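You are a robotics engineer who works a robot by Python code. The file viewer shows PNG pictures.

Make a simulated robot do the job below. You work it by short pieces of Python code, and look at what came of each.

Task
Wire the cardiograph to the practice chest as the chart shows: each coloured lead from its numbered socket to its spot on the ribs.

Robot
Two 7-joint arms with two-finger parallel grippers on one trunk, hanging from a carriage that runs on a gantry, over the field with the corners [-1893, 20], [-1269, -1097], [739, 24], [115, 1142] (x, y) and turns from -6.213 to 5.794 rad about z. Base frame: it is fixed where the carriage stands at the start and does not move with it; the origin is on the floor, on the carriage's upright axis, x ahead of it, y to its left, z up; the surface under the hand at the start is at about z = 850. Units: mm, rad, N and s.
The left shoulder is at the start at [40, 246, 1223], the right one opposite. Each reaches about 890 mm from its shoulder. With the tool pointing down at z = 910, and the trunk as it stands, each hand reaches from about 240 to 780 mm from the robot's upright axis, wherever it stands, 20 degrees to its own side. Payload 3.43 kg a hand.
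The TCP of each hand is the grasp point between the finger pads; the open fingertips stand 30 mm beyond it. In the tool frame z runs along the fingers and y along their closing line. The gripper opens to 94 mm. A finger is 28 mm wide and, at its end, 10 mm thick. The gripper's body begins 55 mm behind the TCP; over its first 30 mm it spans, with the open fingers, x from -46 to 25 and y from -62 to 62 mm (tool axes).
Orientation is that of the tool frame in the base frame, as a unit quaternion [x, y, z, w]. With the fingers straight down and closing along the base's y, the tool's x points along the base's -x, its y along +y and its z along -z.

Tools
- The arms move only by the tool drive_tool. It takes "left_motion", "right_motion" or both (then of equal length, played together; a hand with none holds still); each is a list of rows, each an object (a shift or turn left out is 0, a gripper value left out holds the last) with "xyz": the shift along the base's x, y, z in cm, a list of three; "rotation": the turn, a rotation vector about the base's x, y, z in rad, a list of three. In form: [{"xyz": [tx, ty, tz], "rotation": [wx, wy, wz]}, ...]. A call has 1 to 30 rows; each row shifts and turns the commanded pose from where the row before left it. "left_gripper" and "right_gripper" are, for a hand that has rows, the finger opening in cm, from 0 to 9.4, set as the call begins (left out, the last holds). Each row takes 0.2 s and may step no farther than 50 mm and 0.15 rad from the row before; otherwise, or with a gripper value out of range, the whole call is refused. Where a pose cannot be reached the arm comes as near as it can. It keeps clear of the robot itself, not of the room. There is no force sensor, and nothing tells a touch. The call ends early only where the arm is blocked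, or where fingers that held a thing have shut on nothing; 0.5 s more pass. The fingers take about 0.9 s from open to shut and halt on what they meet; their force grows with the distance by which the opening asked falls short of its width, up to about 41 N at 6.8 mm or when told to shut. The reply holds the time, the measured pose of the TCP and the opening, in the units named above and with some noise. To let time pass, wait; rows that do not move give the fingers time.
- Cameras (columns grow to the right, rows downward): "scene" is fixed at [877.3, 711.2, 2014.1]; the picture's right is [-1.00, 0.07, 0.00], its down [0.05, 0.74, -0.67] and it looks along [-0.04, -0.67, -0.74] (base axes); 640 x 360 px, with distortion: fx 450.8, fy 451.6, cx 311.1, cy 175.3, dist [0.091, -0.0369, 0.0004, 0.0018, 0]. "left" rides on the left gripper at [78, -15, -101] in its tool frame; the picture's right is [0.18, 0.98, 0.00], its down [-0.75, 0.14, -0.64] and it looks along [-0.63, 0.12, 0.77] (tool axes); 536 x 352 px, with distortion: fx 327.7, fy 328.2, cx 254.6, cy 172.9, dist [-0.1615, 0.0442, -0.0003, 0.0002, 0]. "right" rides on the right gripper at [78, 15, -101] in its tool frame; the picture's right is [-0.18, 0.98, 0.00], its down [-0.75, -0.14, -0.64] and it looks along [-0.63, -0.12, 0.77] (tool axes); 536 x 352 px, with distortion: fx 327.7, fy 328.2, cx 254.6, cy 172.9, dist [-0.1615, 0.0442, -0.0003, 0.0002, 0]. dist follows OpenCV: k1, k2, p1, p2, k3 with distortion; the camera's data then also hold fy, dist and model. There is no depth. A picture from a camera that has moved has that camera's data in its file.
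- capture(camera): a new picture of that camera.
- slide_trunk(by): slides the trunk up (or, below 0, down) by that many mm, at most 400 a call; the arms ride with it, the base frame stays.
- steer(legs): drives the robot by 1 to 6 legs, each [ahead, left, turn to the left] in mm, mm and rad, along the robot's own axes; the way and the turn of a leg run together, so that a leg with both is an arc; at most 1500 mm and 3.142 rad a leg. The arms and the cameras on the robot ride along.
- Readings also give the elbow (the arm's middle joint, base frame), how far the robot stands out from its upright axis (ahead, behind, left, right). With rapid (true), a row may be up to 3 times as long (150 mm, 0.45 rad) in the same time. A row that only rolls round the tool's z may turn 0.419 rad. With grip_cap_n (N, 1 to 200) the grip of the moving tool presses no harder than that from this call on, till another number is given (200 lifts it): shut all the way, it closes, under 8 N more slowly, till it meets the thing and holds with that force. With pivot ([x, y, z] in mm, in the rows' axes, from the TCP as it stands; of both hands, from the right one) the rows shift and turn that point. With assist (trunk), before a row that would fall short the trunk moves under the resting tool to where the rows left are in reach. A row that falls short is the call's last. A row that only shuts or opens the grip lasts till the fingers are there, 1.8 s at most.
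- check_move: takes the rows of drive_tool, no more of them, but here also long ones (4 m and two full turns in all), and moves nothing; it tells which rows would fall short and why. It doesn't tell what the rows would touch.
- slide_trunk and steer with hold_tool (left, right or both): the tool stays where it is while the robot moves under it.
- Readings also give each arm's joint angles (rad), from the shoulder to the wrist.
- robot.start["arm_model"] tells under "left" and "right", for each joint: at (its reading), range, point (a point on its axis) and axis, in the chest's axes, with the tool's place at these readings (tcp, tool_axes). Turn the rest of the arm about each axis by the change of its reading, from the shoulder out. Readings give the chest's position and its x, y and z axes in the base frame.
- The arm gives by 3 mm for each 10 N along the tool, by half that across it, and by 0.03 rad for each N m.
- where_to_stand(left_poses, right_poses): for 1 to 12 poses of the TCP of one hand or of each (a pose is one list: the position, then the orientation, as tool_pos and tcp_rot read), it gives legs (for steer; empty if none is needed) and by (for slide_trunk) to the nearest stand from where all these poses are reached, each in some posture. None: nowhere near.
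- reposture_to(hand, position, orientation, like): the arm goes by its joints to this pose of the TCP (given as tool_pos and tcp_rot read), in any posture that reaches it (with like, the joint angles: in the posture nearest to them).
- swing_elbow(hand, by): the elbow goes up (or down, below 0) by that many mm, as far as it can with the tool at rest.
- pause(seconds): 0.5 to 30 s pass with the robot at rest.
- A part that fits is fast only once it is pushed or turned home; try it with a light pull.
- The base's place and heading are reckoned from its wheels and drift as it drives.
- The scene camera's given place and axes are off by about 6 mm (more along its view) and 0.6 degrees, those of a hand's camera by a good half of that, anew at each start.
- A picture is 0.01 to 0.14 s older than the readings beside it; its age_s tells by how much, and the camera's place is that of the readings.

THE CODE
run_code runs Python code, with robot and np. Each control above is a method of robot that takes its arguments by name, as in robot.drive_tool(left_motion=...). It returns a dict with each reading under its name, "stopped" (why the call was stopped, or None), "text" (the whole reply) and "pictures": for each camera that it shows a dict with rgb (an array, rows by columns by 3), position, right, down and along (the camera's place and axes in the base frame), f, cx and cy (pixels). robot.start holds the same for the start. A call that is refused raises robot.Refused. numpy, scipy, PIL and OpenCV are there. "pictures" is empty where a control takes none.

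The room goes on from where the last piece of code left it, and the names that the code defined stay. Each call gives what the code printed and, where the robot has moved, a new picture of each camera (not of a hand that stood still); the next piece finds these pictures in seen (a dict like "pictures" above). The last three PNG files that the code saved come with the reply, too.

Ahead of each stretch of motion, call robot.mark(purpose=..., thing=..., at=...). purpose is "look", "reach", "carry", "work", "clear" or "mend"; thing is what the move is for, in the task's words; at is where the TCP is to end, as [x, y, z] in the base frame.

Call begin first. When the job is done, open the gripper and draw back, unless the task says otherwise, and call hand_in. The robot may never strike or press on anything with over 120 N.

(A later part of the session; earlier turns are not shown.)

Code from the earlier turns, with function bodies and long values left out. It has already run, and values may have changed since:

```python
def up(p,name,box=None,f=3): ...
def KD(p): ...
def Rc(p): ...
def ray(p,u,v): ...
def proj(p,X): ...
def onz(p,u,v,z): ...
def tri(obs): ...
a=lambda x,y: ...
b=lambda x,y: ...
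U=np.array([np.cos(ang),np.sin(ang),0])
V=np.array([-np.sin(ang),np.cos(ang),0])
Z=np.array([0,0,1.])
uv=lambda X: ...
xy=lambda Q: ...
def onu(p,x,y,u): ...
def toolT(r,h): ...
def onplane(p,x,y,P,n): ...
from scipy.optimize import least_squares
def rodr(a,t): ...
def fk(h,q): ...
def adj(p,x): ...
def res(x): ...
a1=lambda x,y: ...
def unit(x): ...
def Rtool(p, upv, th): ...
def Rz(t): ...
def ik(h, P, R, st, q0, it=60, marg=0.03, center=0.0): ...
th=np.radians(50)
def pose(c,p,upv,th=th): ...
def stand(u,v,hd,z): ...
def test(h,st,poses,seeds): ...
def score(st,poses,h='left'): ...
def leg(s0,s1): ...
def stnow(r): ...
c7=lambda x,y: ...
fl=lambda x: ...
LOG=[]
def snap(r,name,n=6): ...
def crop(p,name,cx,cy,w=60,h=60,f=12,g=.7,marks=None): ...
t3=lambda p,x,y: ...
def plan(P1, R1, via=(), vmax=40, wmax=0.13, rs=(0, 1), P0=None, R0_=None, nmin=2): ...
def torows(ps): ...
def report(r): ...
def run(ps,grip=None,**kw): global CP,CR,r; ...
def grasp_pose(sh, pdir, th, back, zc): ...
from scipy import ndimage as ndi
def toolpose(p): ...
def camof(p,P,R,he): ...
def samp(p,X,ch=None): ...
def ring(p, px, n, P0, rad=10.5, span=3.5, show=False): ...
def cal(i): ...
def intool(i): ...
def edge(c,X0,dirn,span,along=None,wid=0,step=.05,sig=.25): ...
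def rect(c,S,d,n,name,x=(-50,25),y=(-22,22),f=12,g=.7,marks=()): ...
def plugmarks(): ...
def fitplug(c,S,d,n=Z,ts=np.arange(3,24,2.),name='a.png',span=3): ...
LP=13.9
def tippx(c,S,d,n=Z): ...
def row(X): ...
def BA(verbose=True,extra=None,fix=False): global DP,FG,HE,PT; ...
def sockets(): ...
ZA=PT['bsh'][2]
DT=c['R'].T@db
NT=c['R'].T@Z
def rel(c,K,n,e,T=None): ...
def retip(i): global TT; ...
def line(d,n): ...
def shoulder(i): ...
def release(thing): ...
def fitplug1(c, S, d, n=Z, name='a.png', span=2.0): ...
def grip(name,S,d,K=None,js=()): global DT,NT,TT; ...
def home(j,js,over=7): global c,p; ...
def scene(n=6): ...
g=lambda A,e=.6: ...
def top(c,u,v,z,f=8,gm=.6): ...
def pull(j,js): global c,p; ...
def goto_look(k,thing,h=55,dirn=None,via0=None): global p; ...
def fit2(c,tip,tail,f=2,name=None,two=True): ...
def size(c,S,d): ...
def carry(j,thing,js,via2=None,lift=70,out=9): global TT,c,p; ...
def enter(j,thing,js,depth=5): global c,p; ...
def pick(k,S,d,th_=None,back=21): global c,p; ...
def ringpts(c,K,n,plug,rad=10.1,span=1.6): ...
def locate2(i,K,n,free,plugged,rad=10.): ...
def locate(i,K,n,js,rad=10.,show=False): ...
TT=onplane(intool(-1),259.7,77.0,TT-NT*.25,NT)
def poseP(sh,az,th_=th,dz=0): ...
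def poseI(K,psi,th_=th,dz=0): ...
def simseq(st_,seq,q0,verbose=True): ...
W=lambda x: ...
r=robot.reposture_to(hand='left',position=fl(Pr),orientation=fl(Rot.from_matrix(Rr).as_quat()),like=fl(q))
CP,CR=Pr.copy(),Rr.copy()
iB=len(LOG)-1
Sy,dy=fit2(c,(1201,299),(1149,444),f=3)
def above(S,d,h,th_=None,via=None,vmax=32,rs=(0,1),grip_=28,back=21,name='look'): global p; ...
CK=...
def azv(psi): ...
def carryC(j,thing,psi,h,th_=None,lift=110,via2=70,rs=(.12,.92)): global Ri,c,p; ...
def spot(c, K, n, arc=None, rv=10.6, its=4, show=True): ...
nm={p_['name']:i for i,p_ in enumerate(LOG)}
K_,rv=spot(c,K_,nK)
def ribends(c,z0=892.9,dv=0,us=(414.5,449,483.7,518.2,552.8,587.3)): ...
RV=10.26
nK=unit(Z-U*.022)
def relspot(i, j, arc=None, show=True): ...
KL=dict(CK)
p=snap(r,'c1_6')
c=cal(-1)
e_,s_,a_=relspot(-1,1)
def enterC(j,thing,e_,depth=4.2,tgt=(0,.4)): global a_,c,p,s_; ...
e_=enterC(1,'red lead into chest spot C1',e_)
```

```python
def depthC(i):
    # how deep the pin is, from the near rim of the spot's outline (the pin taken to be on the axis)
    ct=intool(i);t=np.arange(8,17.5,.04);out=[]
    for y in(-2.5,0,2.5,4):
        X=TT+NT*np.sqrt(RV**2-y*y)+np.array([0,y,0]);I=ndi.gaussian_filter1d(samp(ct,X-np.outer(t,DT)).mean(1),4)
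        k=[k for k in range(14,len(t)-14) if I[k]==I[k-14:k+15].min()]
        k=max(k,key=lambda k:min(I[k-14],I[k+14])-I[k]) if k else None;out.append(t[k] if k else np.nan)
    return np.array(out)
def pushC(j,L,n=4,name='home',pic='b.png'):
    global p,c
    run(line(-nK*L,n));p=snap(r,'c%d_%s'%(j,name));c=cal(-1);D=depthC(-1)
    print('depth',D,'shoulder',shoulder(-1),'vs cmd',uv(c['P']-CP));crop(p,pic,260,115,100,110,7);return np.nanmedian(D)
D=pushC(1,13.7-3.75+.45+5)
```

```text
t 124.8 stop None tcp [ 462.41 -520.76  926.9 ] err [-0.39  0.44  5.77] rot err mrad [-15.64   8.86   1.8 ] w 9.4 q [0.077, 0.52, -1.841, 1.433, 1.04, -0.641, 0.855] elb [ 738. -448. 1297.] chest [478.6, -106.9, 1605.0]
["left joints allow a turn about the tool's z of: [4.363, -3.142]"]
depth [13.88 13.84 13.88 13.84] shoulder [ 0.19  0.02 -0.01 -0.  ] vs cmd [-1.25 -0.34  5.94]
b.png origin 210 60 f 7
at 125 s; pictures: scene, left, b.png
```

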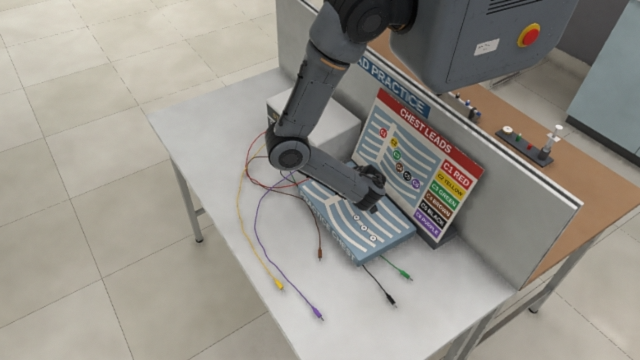

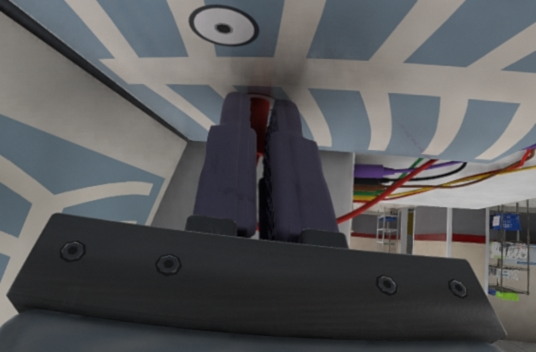

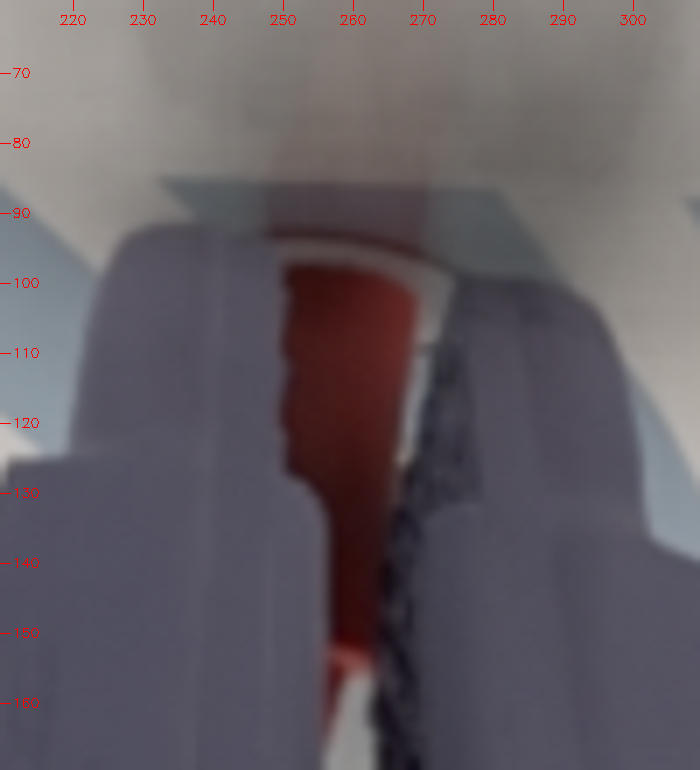

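```python
def pullC(j,D0):
    lag=(cal(-1)['P']-CP)@nK
    D=pushC(j,-(lag+1.1),2,'pull','c.png');assert D>D0-.4,'came loose';return D
pullC(1,D)
release('red lead in chest spot C1')
p=snap(r,'c1_rel');up(g(p['rgb'],.7),'b.png',(130,30,536,260),3)
robot.mark(purpose='reach',thing='yellow lead, chest-end plug',at=fl(grasp_pose(Sy,dy,th,21,851.6)[0]))
above(Sy,dy,30,via=lambda P1:[CP+a_*90+Z*50,P1+Z*90+V*30],rs=(.12,.95))
```

```text
t 125.5 stop None tcp [ 461.18 -522.14  927.6 ] err [-1.46 -0.94 -0.6 ] rot err mrad [ 1.22  1.44 -5.71] w 9.4 q [0.082, 0.532, -1.836, 1.454, 1.023, -0.654, 0.85] elb [ 741. -450. 1299.] chest [478.2, -107.1, 1604.4]
["left joints allow a turn about the tool's z of: [4.189, -3.142]"]
depth [13.88 13.8  13.84 13.84] shoulder [0.17 0.   0.03 0.07] vs cmd [-2.32 -0.86 -0.9 ]
c.png origin 210 60 f 7
t 126.2 stop None tcp [ 462.92 -521.28  927.4 ] err [ 0.28 -0.08 -0.8 ] rot err mrad [ 1.22  1.44 -5.71] w 23.4 q [0.08, 0.534, -1.836, 1.457, 1.025, -0.656, 0.846] elb [ 745. -448. 1299.] chest [478.4, -106.8, 1604.8]
["left joints allow a turn about the tool's z of: [4.189, -3.142]"]
t 130.1 stop None tcp [ 826.08 -394.52  912.7 ] err [-0.63  0.07  1.07] rot err mrad [-2.06  2.65 -2.86] w 28.4 q [0.358, 0.808, -1.763, 0.852, -1.052, 0.279, 1.817] elb [ 806. -528. 1364.] chest [478.4, -106.8, 1604.3]
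["left joints allow a turn about the tool's z of: [5.236, -1.396]"]
at 130 s; pictures: scene, left, c.png, b.png, a.png
```

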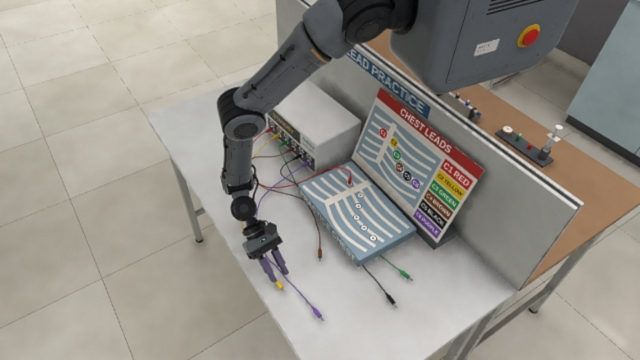

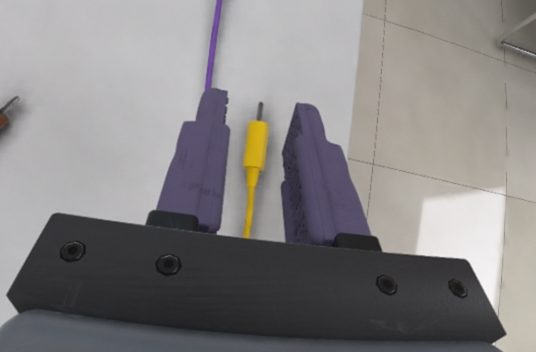

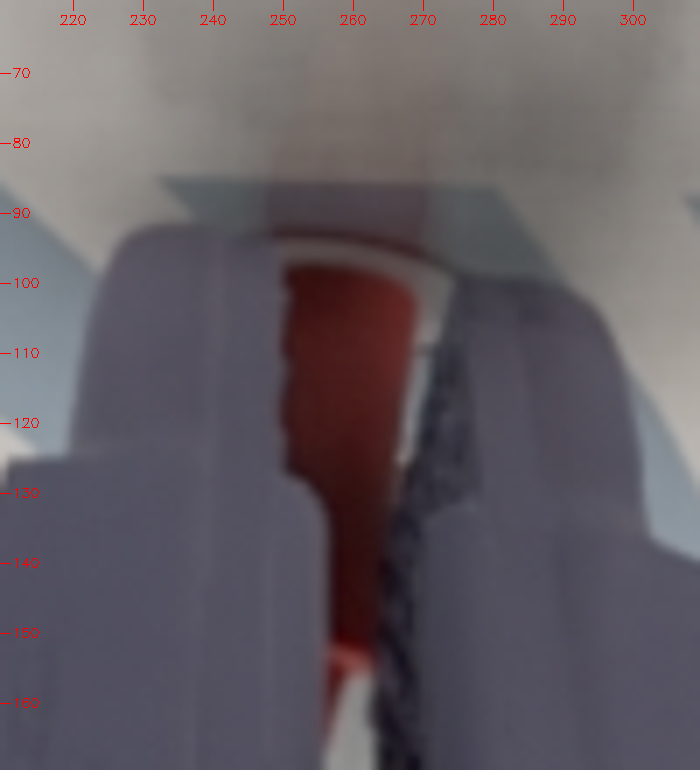

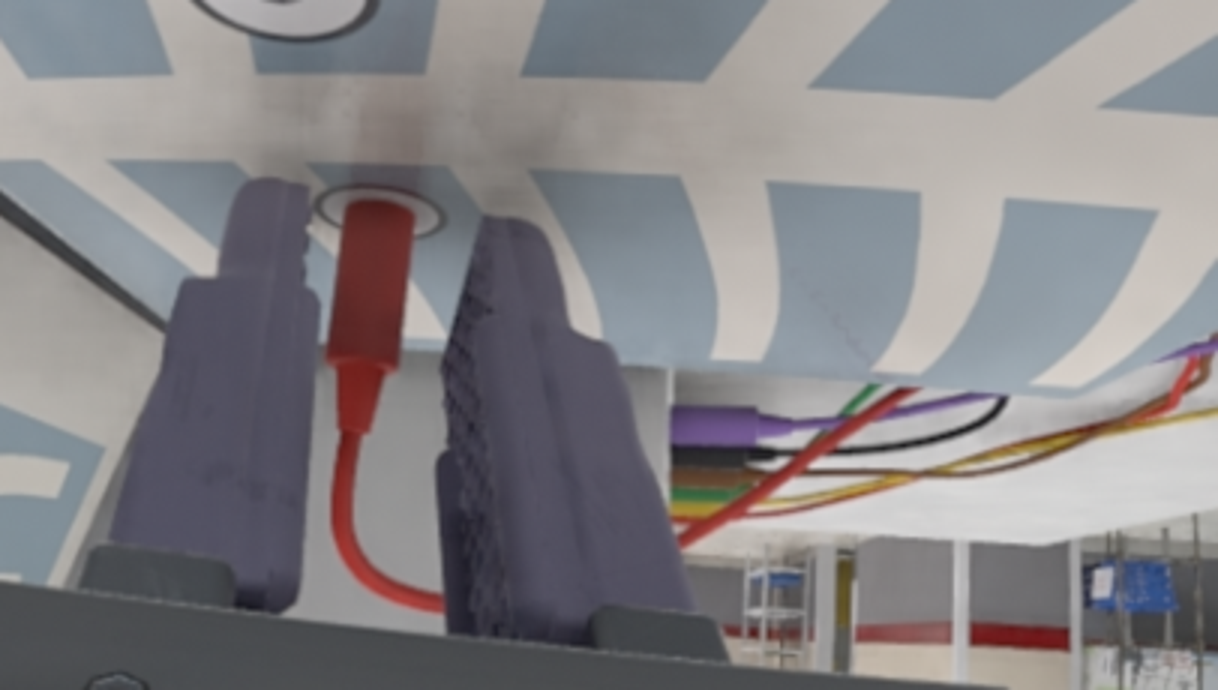

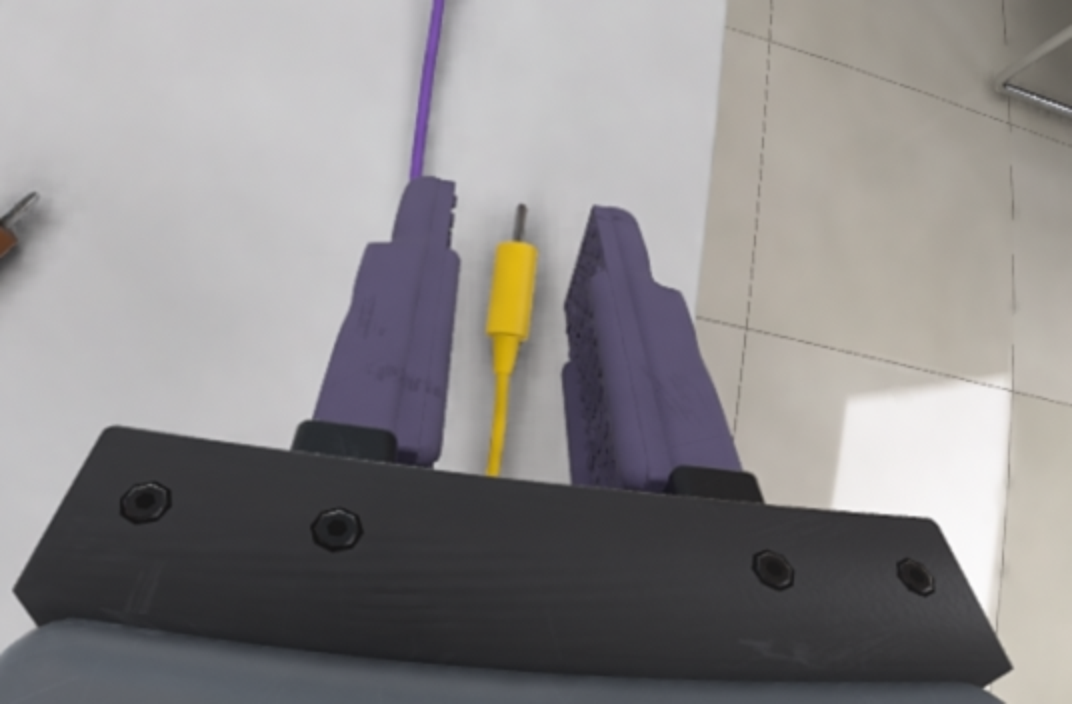

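```python
nm={p_['name']:i for i,p_ in enumerate(LOG)}
KL[2]=onplane(cal(nm['c1_pull']),223,26,CK[2],nK);relspot(nm['c1_pull'],2);CK[2]=KL[2].copy()
c=cal(-1);Sy,dy=fitplug(c,Sy,dy,name=None);print(size(c,Sy,dy),'purple cord',uv(onz(c,208,85,853)))
def pick(k,S,d,th_=None,back=20.5,zc=5.9):
    global p,c
    Pg,Rg=grasp_pose(S,d,th if th_ is None else th_,back,ZA-zc)
    run(plan(Pg,Rg,via=[Pg+Z*min(25,(CP-Pg)[2]*.5)],vmax=16))
    p=snap(r,k+'0');c=cal(-1);S_,d_=fitplug(c,S,d,name=None,span=2.2);print('size',size(c,S_,d_),uv(c['P']-CP))
    assert np.linalg.norm(S_-S)<3
    p=grip(k+'held',S_,d_);crop(p,'b.png',258,125,100,130,5)
pick('yellowR',Sy,dy)
carryC(2,'yellow lead to chest spot C2',18,8,lift=110,via2=85,rs=(.1,.85))
e_,s_,a_=relspot(-1,2);print(shoulder(-1))
crop(p,'c.png',260,100,100,130,7,marks=proj(c,[KL[2],c['P']+c['R']@TT]))
```

```text
K [ 453.71 -484.9   892.36] rv 10.260 ri 9.480 ell -0.09 dot [-0.64  0.07] dist 109.5 elev 34 n 118 res 0.03
tip: above, side, toward camera [-14.46  19.39 -57.17] vs cmd [-366.4  -127.46   15.67]
S [ 828.84 -358.97  857.02] d [-0.064, 0.998, 0.0] width 11.64 n 11 sh [-0.08 -0.1   0.08  0.08] tip 13.89
39.52 purple cord [ 795.53 -340.26  853.  ]
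t 131.3 stop None tcp [ 830.54 -393.92  880.6 ] err [-0.5  -0.53 -0.53] rot err mrad [-2.06  2.65 -1.3 ] w 28.4 q [0.328, 0.614, -1.859, 0.506, -1.028, 0.447, 1.735] elb [ 754. -522. 1324.] chest [478.5, -106.8, 1604.3]
["left joints allow a turn about the tool's z of: [5.236, -1.396]"]
S [ 828.85 -359.37  857.02] d [-0.067, 0.998, 0.0] width 11.52 n 11 sh [-0.08 -0.06  0.09  0.06] tip 13.98
size 39.47 [-0.13  0.55  0.15]
t 132.0 stop None tcp [ 830.49 -394.    880.5 ] err [-0.55 -0.62 -0.63] rot err mrad [ 1.61  1.82 -0.91] w 10.6 q [0.328, 0.614, -1.861, 0.504, -1.028, 0.449, 1.735] elb [ 754. -522. 1324.] chest [478.4, -106.8, 1604.2]
["left joints allow a turn about the tool's z of: [5.236, -1.396]"]
tip px [259.91  77.87] TT [12.24 -0.24 52.32] ahead of / above low corner 33.96 5.8
b.png origin 208 60 f 5
tip path [[826.0, -346.0, 871.0], [790.0, -355.0, 911.0], [742.0, -371.0, 925.0], [698.0, -390.0, 931.0], [654.0, -410.0, 935.0], [609.0, -430.0, 938.0], [560.0, -452.0, 941.0], [503.0, -474.0, 938.0], [455.0, -485.0, 910.0]]
t 136.1 stop None tcp [ 460.1  -462.32  948.2 ] err [-0.1  -0.41 -0.27] rot err mrad [ 3.68  1.75 -1.97] w 10.6 q [-0.103, 0.504, -1.749, 1.499, 1.178, -0.588, 0.663] elb [ 743. -392. 1298.] chest [478.4, -106.8, 1604.5]
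["left joints allow a turn about the tool's z of: [4.014, -3.316]"]
K [ 455.06 -484.24  891.75] rv 10.260 ri 9.481 ell 0.01 dot [-0.68  0.06] dist 168.6 elev 30 n 120 res 0.04
tip: above, side, toward camera [ 8.58 -1.58 -1.44] vs cmd [-0.45 -0.42 -0.01]
[-0.05  0.09  0.1   0.3 ]
c.png origin 210 35 f 7
at 136 s; pictures: scene, left, b.png, a.png, c.png
```

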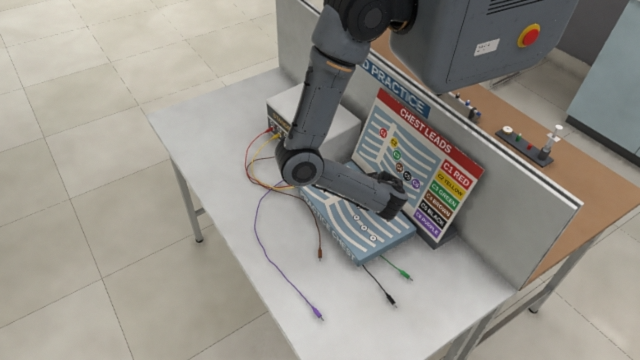

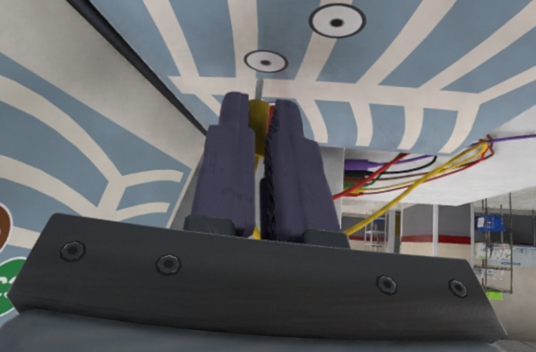

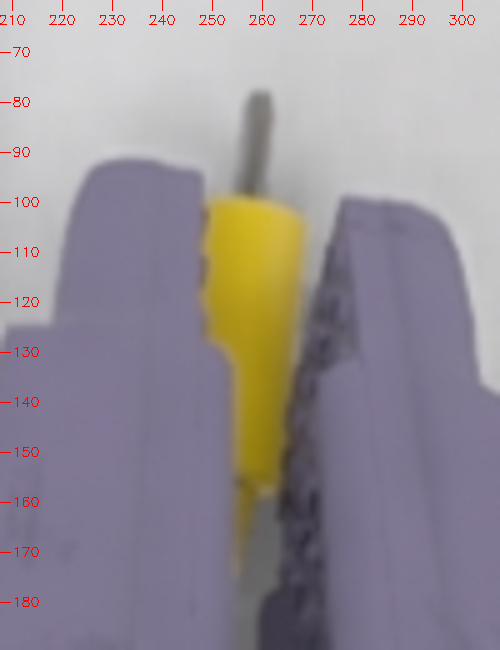

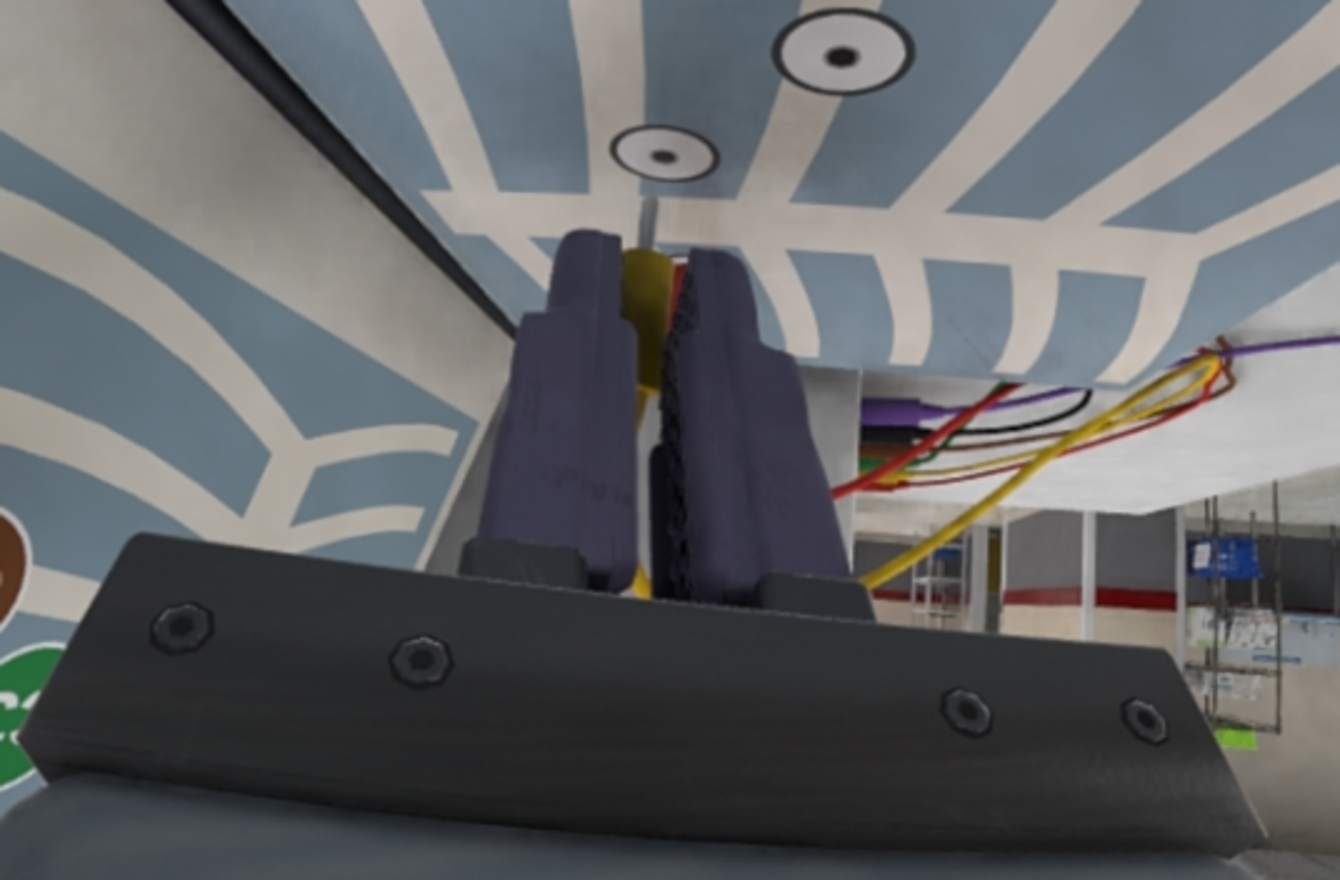

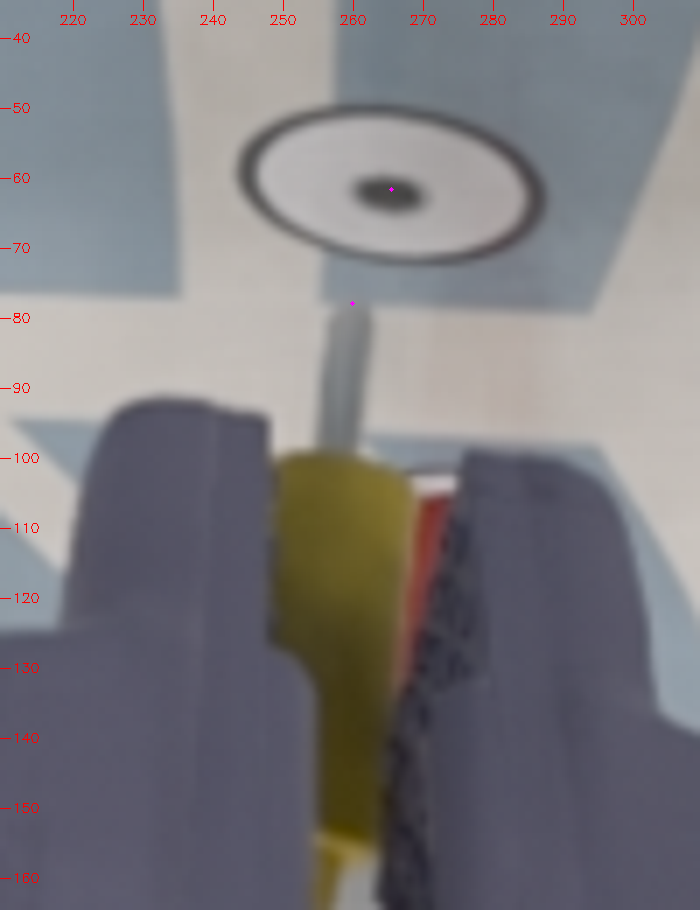

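```python
KL[3]=onplane(cal(-1),337,20,CK[3],nK);relspot(-1,3);CK[3]=KL[3].copy()
def nearC(j,e_,h=3,tgt=(0,.1)):
    global p,c,s_,a_
    d0=-(e_[1]-tgt[0])*s_-(e_[2]-tgt[1])*a_;L=e_[0]-h
    run([(CP+d0-nK*L*f,CR) for f in ((.55,1) if L<14 else (.4,.78,1))])
    p=snap(r,'c%d_near'%j);c=cal(-1);e,s_,a_=relspot(-1,j,arc=-.85);return e
e_=nearC(2,e_)
e_=enterC(2,'yellow lead into chest spot C2',e_,tgt=(0,.1))
if e_[0]<-2.3: D=pushC(2,13.7+e_[0]+5.5)
```

```text
K [ 487.74 -451.58  892.8 ] rv 10.260 ri 9.484 ell -0.04 dot [-0.57  0.12] dist 138.7 elev 37 n 120 res 0.04
tip: above, side, toward camera [  8.24 -22.59 -42.6 ] vs cmd [-0.45 -0.42 -0.01]
t 136.9 stop None tcp [ 461.63 -461.23  943.4 ] err [-0.67 -0.3   0.47] rot err mrad [ 3.06  1.48 -3.17] w 10.6 q [-0.105, 0.499, -1.745, 1.477, 1.166, -0.581, 0.681] elb [ 742. -393. 1295.] chest [478.4, -106.8, 1604.5]
["left joints allow a turn about the tool's z of: [4.014, -3.316]"]
K [ 455.65 -484.89  891.88] rv 10.260 ri 9.469 ell 0.08 dot [-0.69  0.05] dist 167.2 elev 28 n 99 res 0.04
tip: above, side, toward camera [ 3.07 -0.72  0.1 ] vs cmd [-0.53 -0.78  0.15]
t 137.9 stop None tcp [ 461.72 -461.28  934.7 ] err [-1.43 -0.12 -0.98] rot err mrad [-0.05  4.31 -3.83] w 10.6 q [-0.108, 0.489, -1.738, 1.443, 1.15, -0.569, 0.705] elb [ 740. -393. 1295.] chest [478.4, -106.8, 1604.5]
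["left joints allow a turn about the tool's z of: [4.014, -3.142]"]
K [ 454.91 -484.55  891.76] rv 10.260 ri 9.460 ell 0.08 dot [-0.83 -0.09] dist 164.0 elev 26 n 93 res 0.06
tip: above, side, toward camera [-3.5  -0.16 -0.17] vs cmd [-1.42 -0.57  0.68]
shoulder [-0.2   0.05  0.03  0.08]
a.png origin 210 55 f 7
t 138.9 stop None tcp [ 461.82 -461.91  925.3 ] err [-1.67 -0.75  5.32] rot err mrad [-12.93  12.83  -4.89] w 10.6 q [-0.115, 0.466, -1.73, 1.382, 1.134, -0.536, 0.742] elb [ 733. -389. 1290.] chest [478.5, -106.7, 1604.8]
["left joints allow a turn about the tool's z of: [4.189, -3.142]"]
depth [13.8  13.72 13.76 13.72] shoulder [ 0.09  0.02 -0.   -0.02] vs cmd [-1.94 -0.95  5.62]
b.png origin 210 60 f 7
at 139 s; pictures: scene, left, a.png, b.png
```

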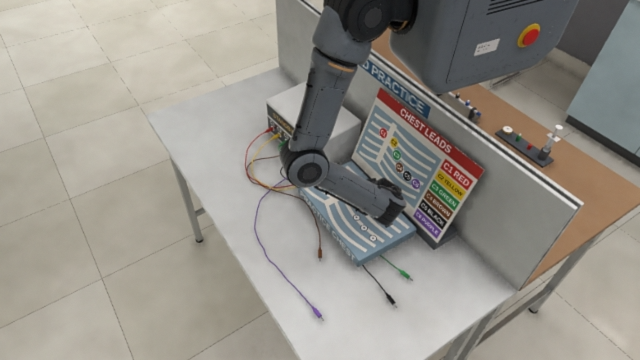

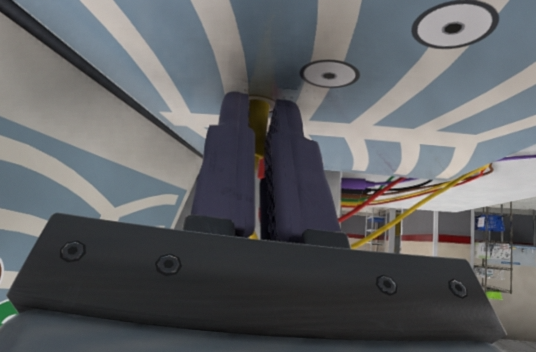

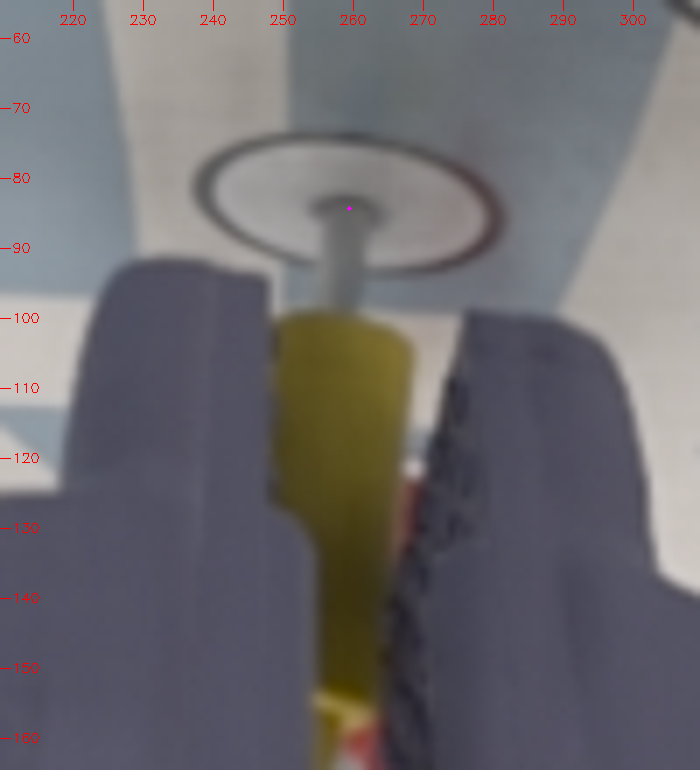

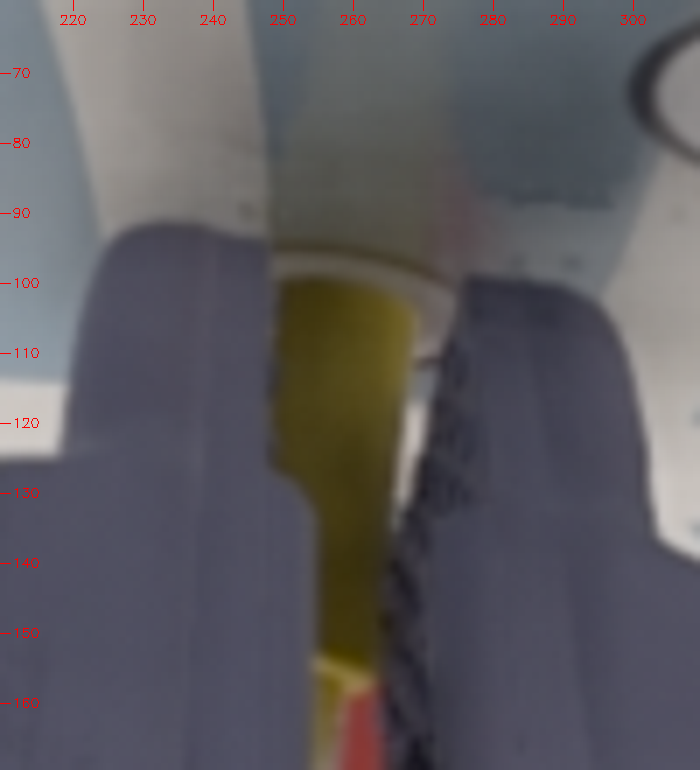

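```python
pullC(2,D)
for j,px in((3,(329,73)),(4,(455,27))): KL[j]=onplane(cal(-1),*px,CK[j],nK);relspot(-1,j)
release('yellow lead in chest spot C2')
p=snap(r,'c2_rel');up(g(p['rgb'],.7),'b.png',(130,30,536,260),2.5)
thg=np.radians(40)
Sg,dg=xy([506,-190,ZA]),azv(-11)
robot.mark(purpose='reach',thing='green lead, chest-end plug',at=fl(grasp_pose(Sg,dg,thg,23.5,851.3)[0]))
above(Sg,dg,35,th_=thg,back=23.5,via=lambda P1:[CP+a_*80+Z*55,P1+Z*85],rs=(.12,.95))
```

```text
t 139.4 stop None tcp [ 462.18 -462.91  926.9 ] err [-1.16 -1.75  0.15] rot err mrad [ 1.7   4.99 -4.24] w 10.6 q [-0.113, 0.476, -1.726, 1.401, 1.124, -0.552, 0.733] elb [ 733. -389. 1288.] chest [478.9, -107.0, 1604.9]
["left joints allow a turn about the tool's z of: [4.189, -3.142]"]
depth [13.76 13.64 13.64 13.6 ] shoulder [0.03 0.02 0.1  0.02] vs cmd [-1.93 -1.3  -0.36]
c.png origin 210 60 f 7
K [ 487.1  -452.67  893.35] rv 10.260 ri 9.480 ell -0.12 dot [-0.72  0.12] dist 127.0 elev 28 n 120 res 0.07
tip: above, side, toward camera [-14.34 -21.25 -41.34] vs cmd [-1.93 -1.3  -0.36]
K [ 519.78 -420.32  894.44] rv 10.261 ri 9.457 ell -0.05 dot [-0.63  0.15] dist 105.1 elev 35 n 99 res 0.11
tip: above, side, toward camera [-14.71 -42.25 -82.27] vs cmd [-1.93 -1.3  -0.36]
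t 140.3 stop None tcp [ 462.52 -462.3   926.7 ] err [-0.82 -1.14 -0.05] rot err mrad [-4.94 -2.39 -5.36] w 24.6 q [-0.113, 0.473, -1.726, 1.398, 1.129, -0.553, 0.726] elb [ 733. -387. 1292.] chest [479.1, -106.9, 1605.3]
["left joints allow a turn about the tool's z of: [4.189, -3.142]"]
t 143.7 stop None tcp [ 507.33 -222.64  919.  ] err [-1.84 -0.6   0.4 ] rot err mrad [-0.74  2.73  5.26] w 27.5 q [-0.468, 0.471, -0.819, 1.433, -0.922, -0.764, 1.955] elb [ 756. -312. 1316.] chest [479.1, -106.9, 1605.1]
["left joints allow a turn about the tool's z of: [5.934, -2.443]"]
at 144 s; pictures: scene, left, c.png, b.png, a.png
```

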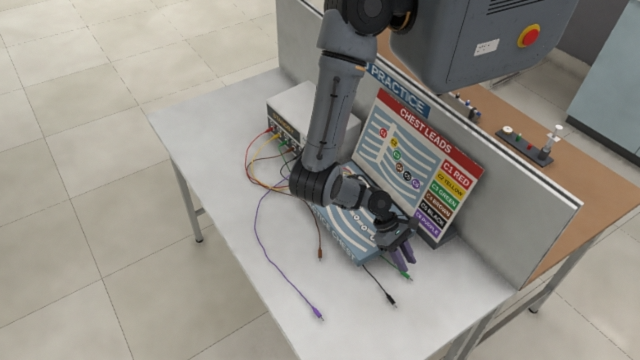

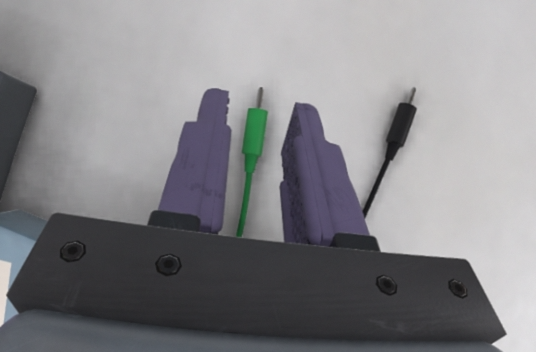

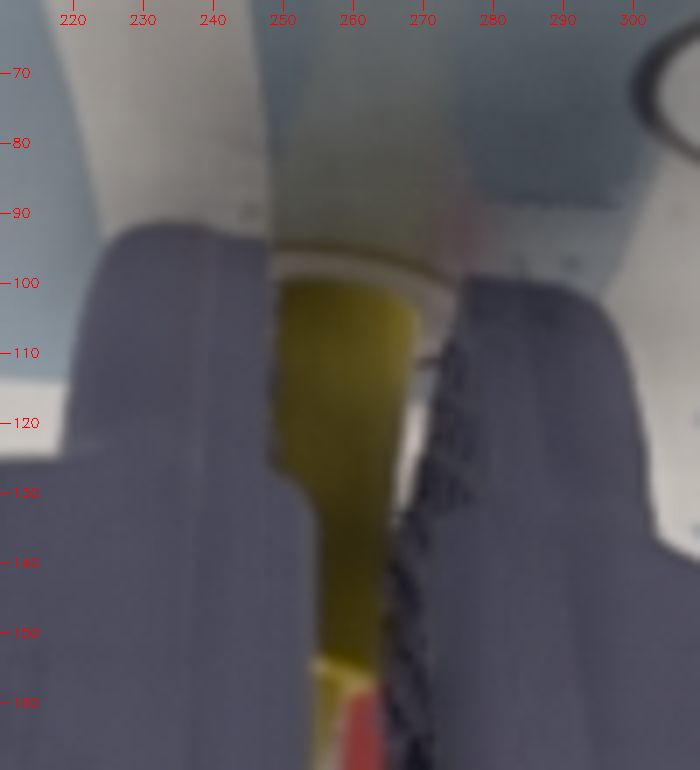

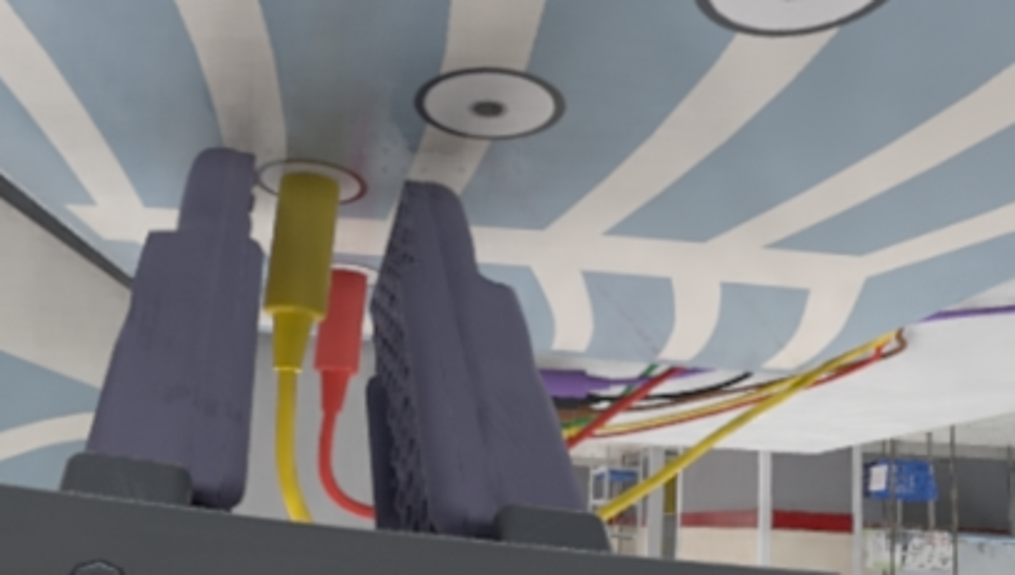

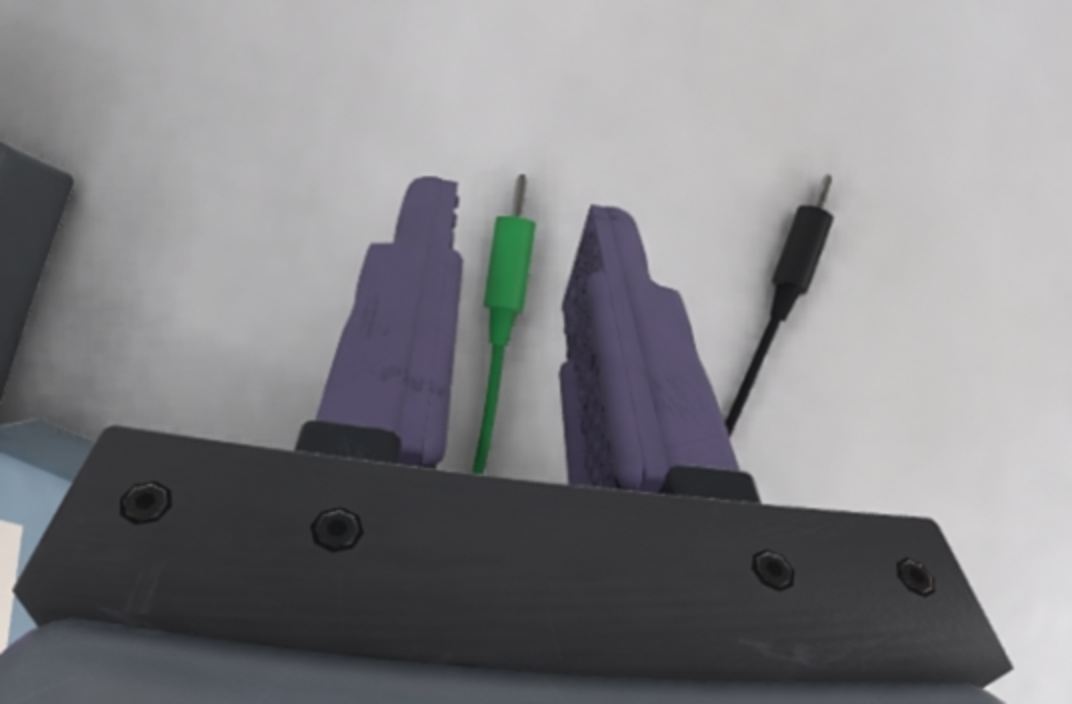

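```python
c=cal(-1)
Sg,dg=fit2(c,(522,174),(498,345));Sk,dk=fit2(c,(830,174),(777,319));print(size(c,Sg,dg))
print('chest right edge',uv(onz(c,18,209,855)),uv(onz(c,44,221,855)))
pick('greenR',Sg,dg,th_=thg,back=23.3)
iGH=len(LOG)-1;TG=TT.copy()
sc=scene();SC_G=sc;up(sc,'a.png',(230,110,460,330),5)
```

```text
S [ 504.77 -189.28  857.02] d [-0.192, 0.981, 0.0] width 11.71 n 11 sh [ 0.01 -0.03 -0.01  0.04] tip 13.95
S [ 593.59 -152.15  857.02] d [0.062, 0.998, 0.0] width 12.81 n 11 sh [ 0.02 -0.03  0.03 -0.02] tip 14.1
39.95
chest right edge [ 391.69 -289.3   855.  ] [ 408.89 -290.51  855.  ]
t 144.9 stop None tcp [ 509.58 -221.26  883.8 ] err [-1.3  -0.72  0.7 ] rot err mrad [-1.56  0.65  1.32] w 27.5 q [-0.415, 0.415, -0.845, 1.258, -0.846, -0.703, 1.848] elb [ 737. -318. 1304.] chest [479.1, -106.9, 1605.0]
["left joints allow a turn about the tool's z of: [5.934, -2.443]"]
S [ 504.71 -189.51  857.02] d [-0.194, 0.981, 0.0] width 11.63 n 11 sh [-0.03 -0.06  0.03  0.09] tip 13.96
size 39.5 [-1.49  0.22  0.05]
t 145.8 stop None tcp [ 509.55 -221.13  883.7 ] err [-1.34 -0.58  0.6 ] rot err mrad [-1.56  0.65  1.32] w 10.3 q [-0.415, 0.415, -0.845, 1.258, -0.846, -0.703, 1.848] elb [ 737. -318. 1304.] chest [479.1, -106.9, 1605.0]
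["left joints allow a turn about the tool's z of: [5.934, -2.443]"]
tip px [263.24  69.77] TT [17.98  0.18 49.04] ahead of / above low corner 36.74 5.95
b.png origin 208 60 f 5
at 146 s; pictures: scene, left, b.png, a.png
```

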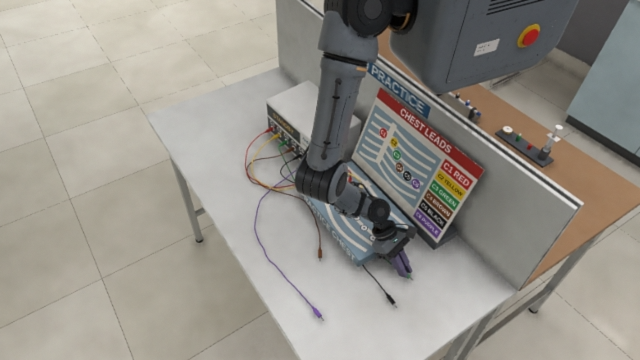

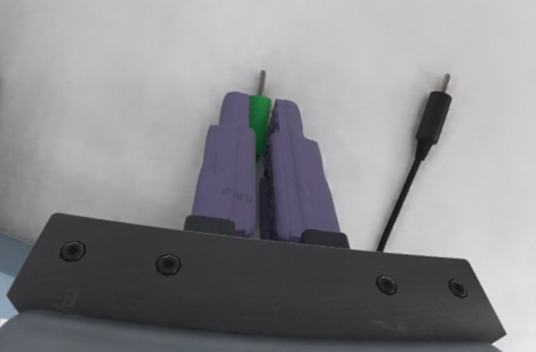

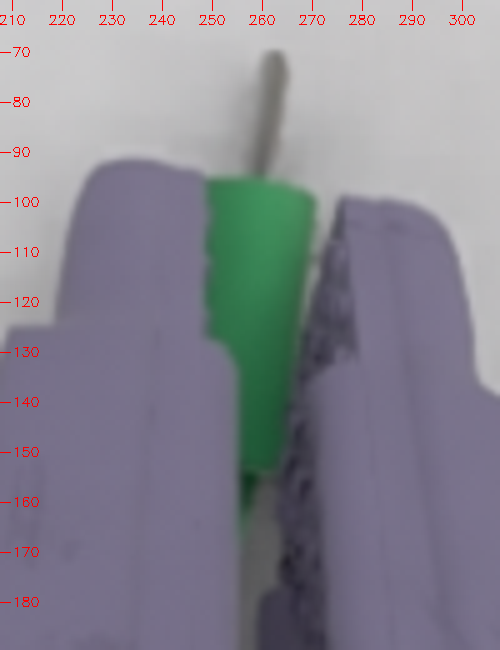

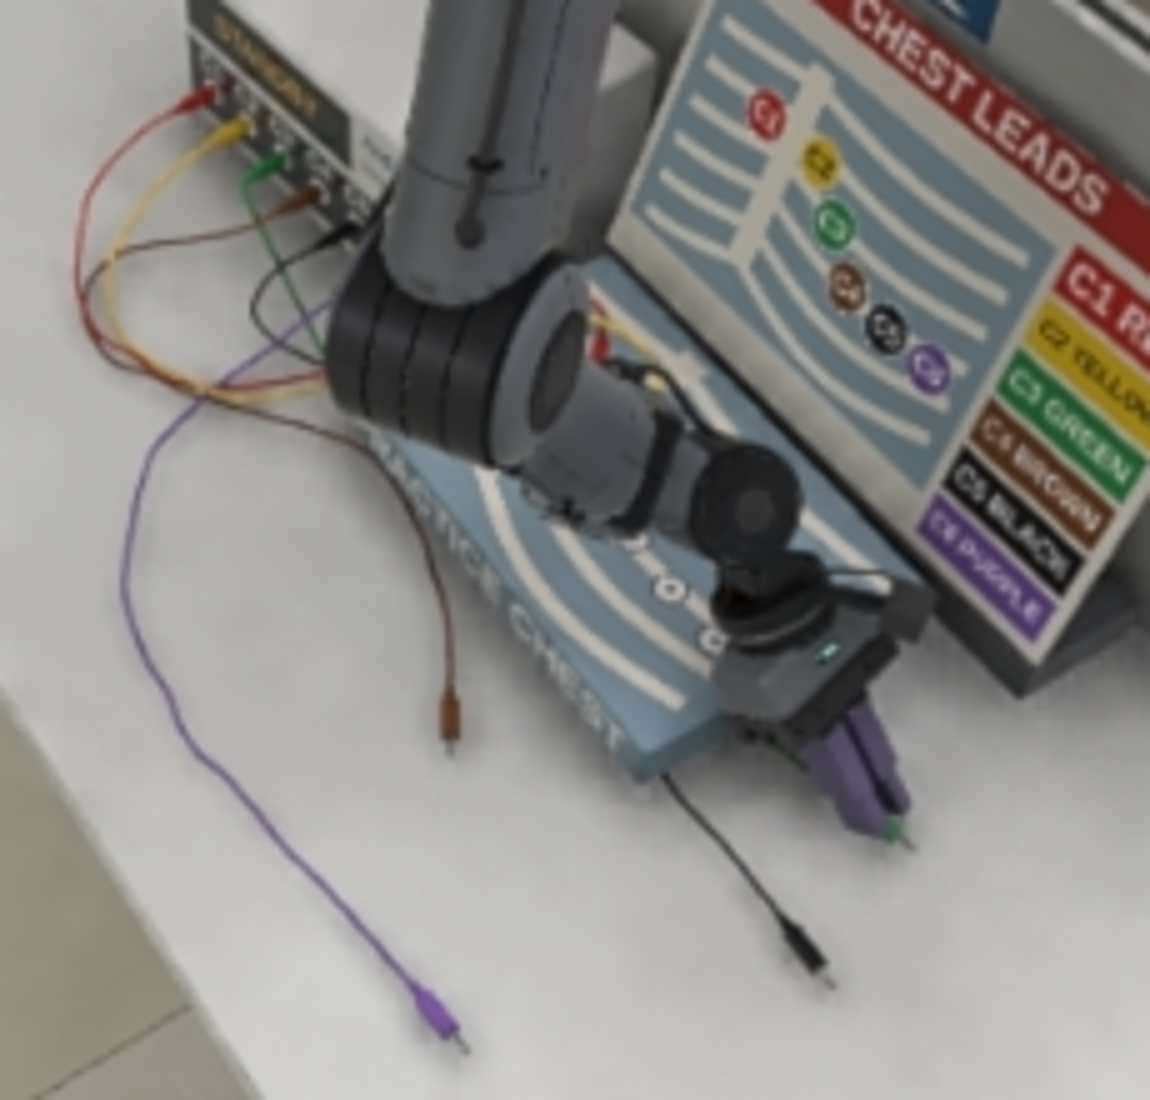

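```python
TAIL=TT-DT*(LP+37)
C0,C1_=np.array([524.5,-293.]),np.array([591.,-631.]);cd=unit(C1_-C0)
t0_=uv(CP+CR@TAIL);L0g=np.linalg.norm(t0_[:2]-C0);print(t0_,L0g)
def peelpose(s_,phi,h,pitch=0,th_=thg):
    L=L0g+1.01*s_;hd=np.sqrt(L*L-(h+3)**2);q=C0+cd*s_
    T=xy([*q,ZA+h])+azv(phi)*hd;R=Rtool(azv(phi)*np.cos(pitch)+Z*np.sin(pitch),Z,th_)
    return T-R@TAIL,R
ps=[peelpose(*x) for x in [(0,-9,7),(0,-3,14),(1,4.5,18),(3,12,20),(6,19.5,21),(11,27,22),(18,34.5,23),(28,42,24),(42,48,26),(58,52,29),(75,54,32),(91,55,35),(100,55,37)]]
robot.mark(purpose='work',thing='green lead, drawn out from under the practice chest',at=fl(peelpose(350,70,85,.15)[0]))
t=robot.check_move(left_motion=torows(ps+[peelpose(230,58,60,.1),peelpose(360,72,85,.15)]))['text'];print(t);assert 'every row is in reach' in t
run(ps)
def look(name):
    global p,sc
    p=snap(r,name);print('shoulder',shoulder(-1),uv(cal(-1)['P']-CP));retip(-1);crop(p,'b.png',258,125,100,130,5)
    sc=scene();up(sc,'a.png',(200,110,450,340),5)
look('peel1')
```

```text
[ 512.13 -226.01  857.06] 68.12398114603349
every row is in reach
t 148.9 stop None tcp [ 682.28 -293.51  920.3 ] err [-0.62  0.    0.25] rot err mrad [-0.4  -1.74 -3.54] w 10.3 q [-0.161, 0.635, -1.223, 1.417, -1.166, -1.187, 1.503] elb [ 782. -402. 1319.] chest [479.1, -106.9, 1605.4]
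["left joints allow a turn about the tool's z of: [5.236, -4.538]"]
shoulder [-0.28 -0.35 -0.38 -0.26] [-0.31 -0.16  0.68]
tip px [263.49  69.16] shift along, side 0.32 0.07
b.png origin 208 60 f 5
at 149 s; pictures: scene, left, b.png, a.png
```

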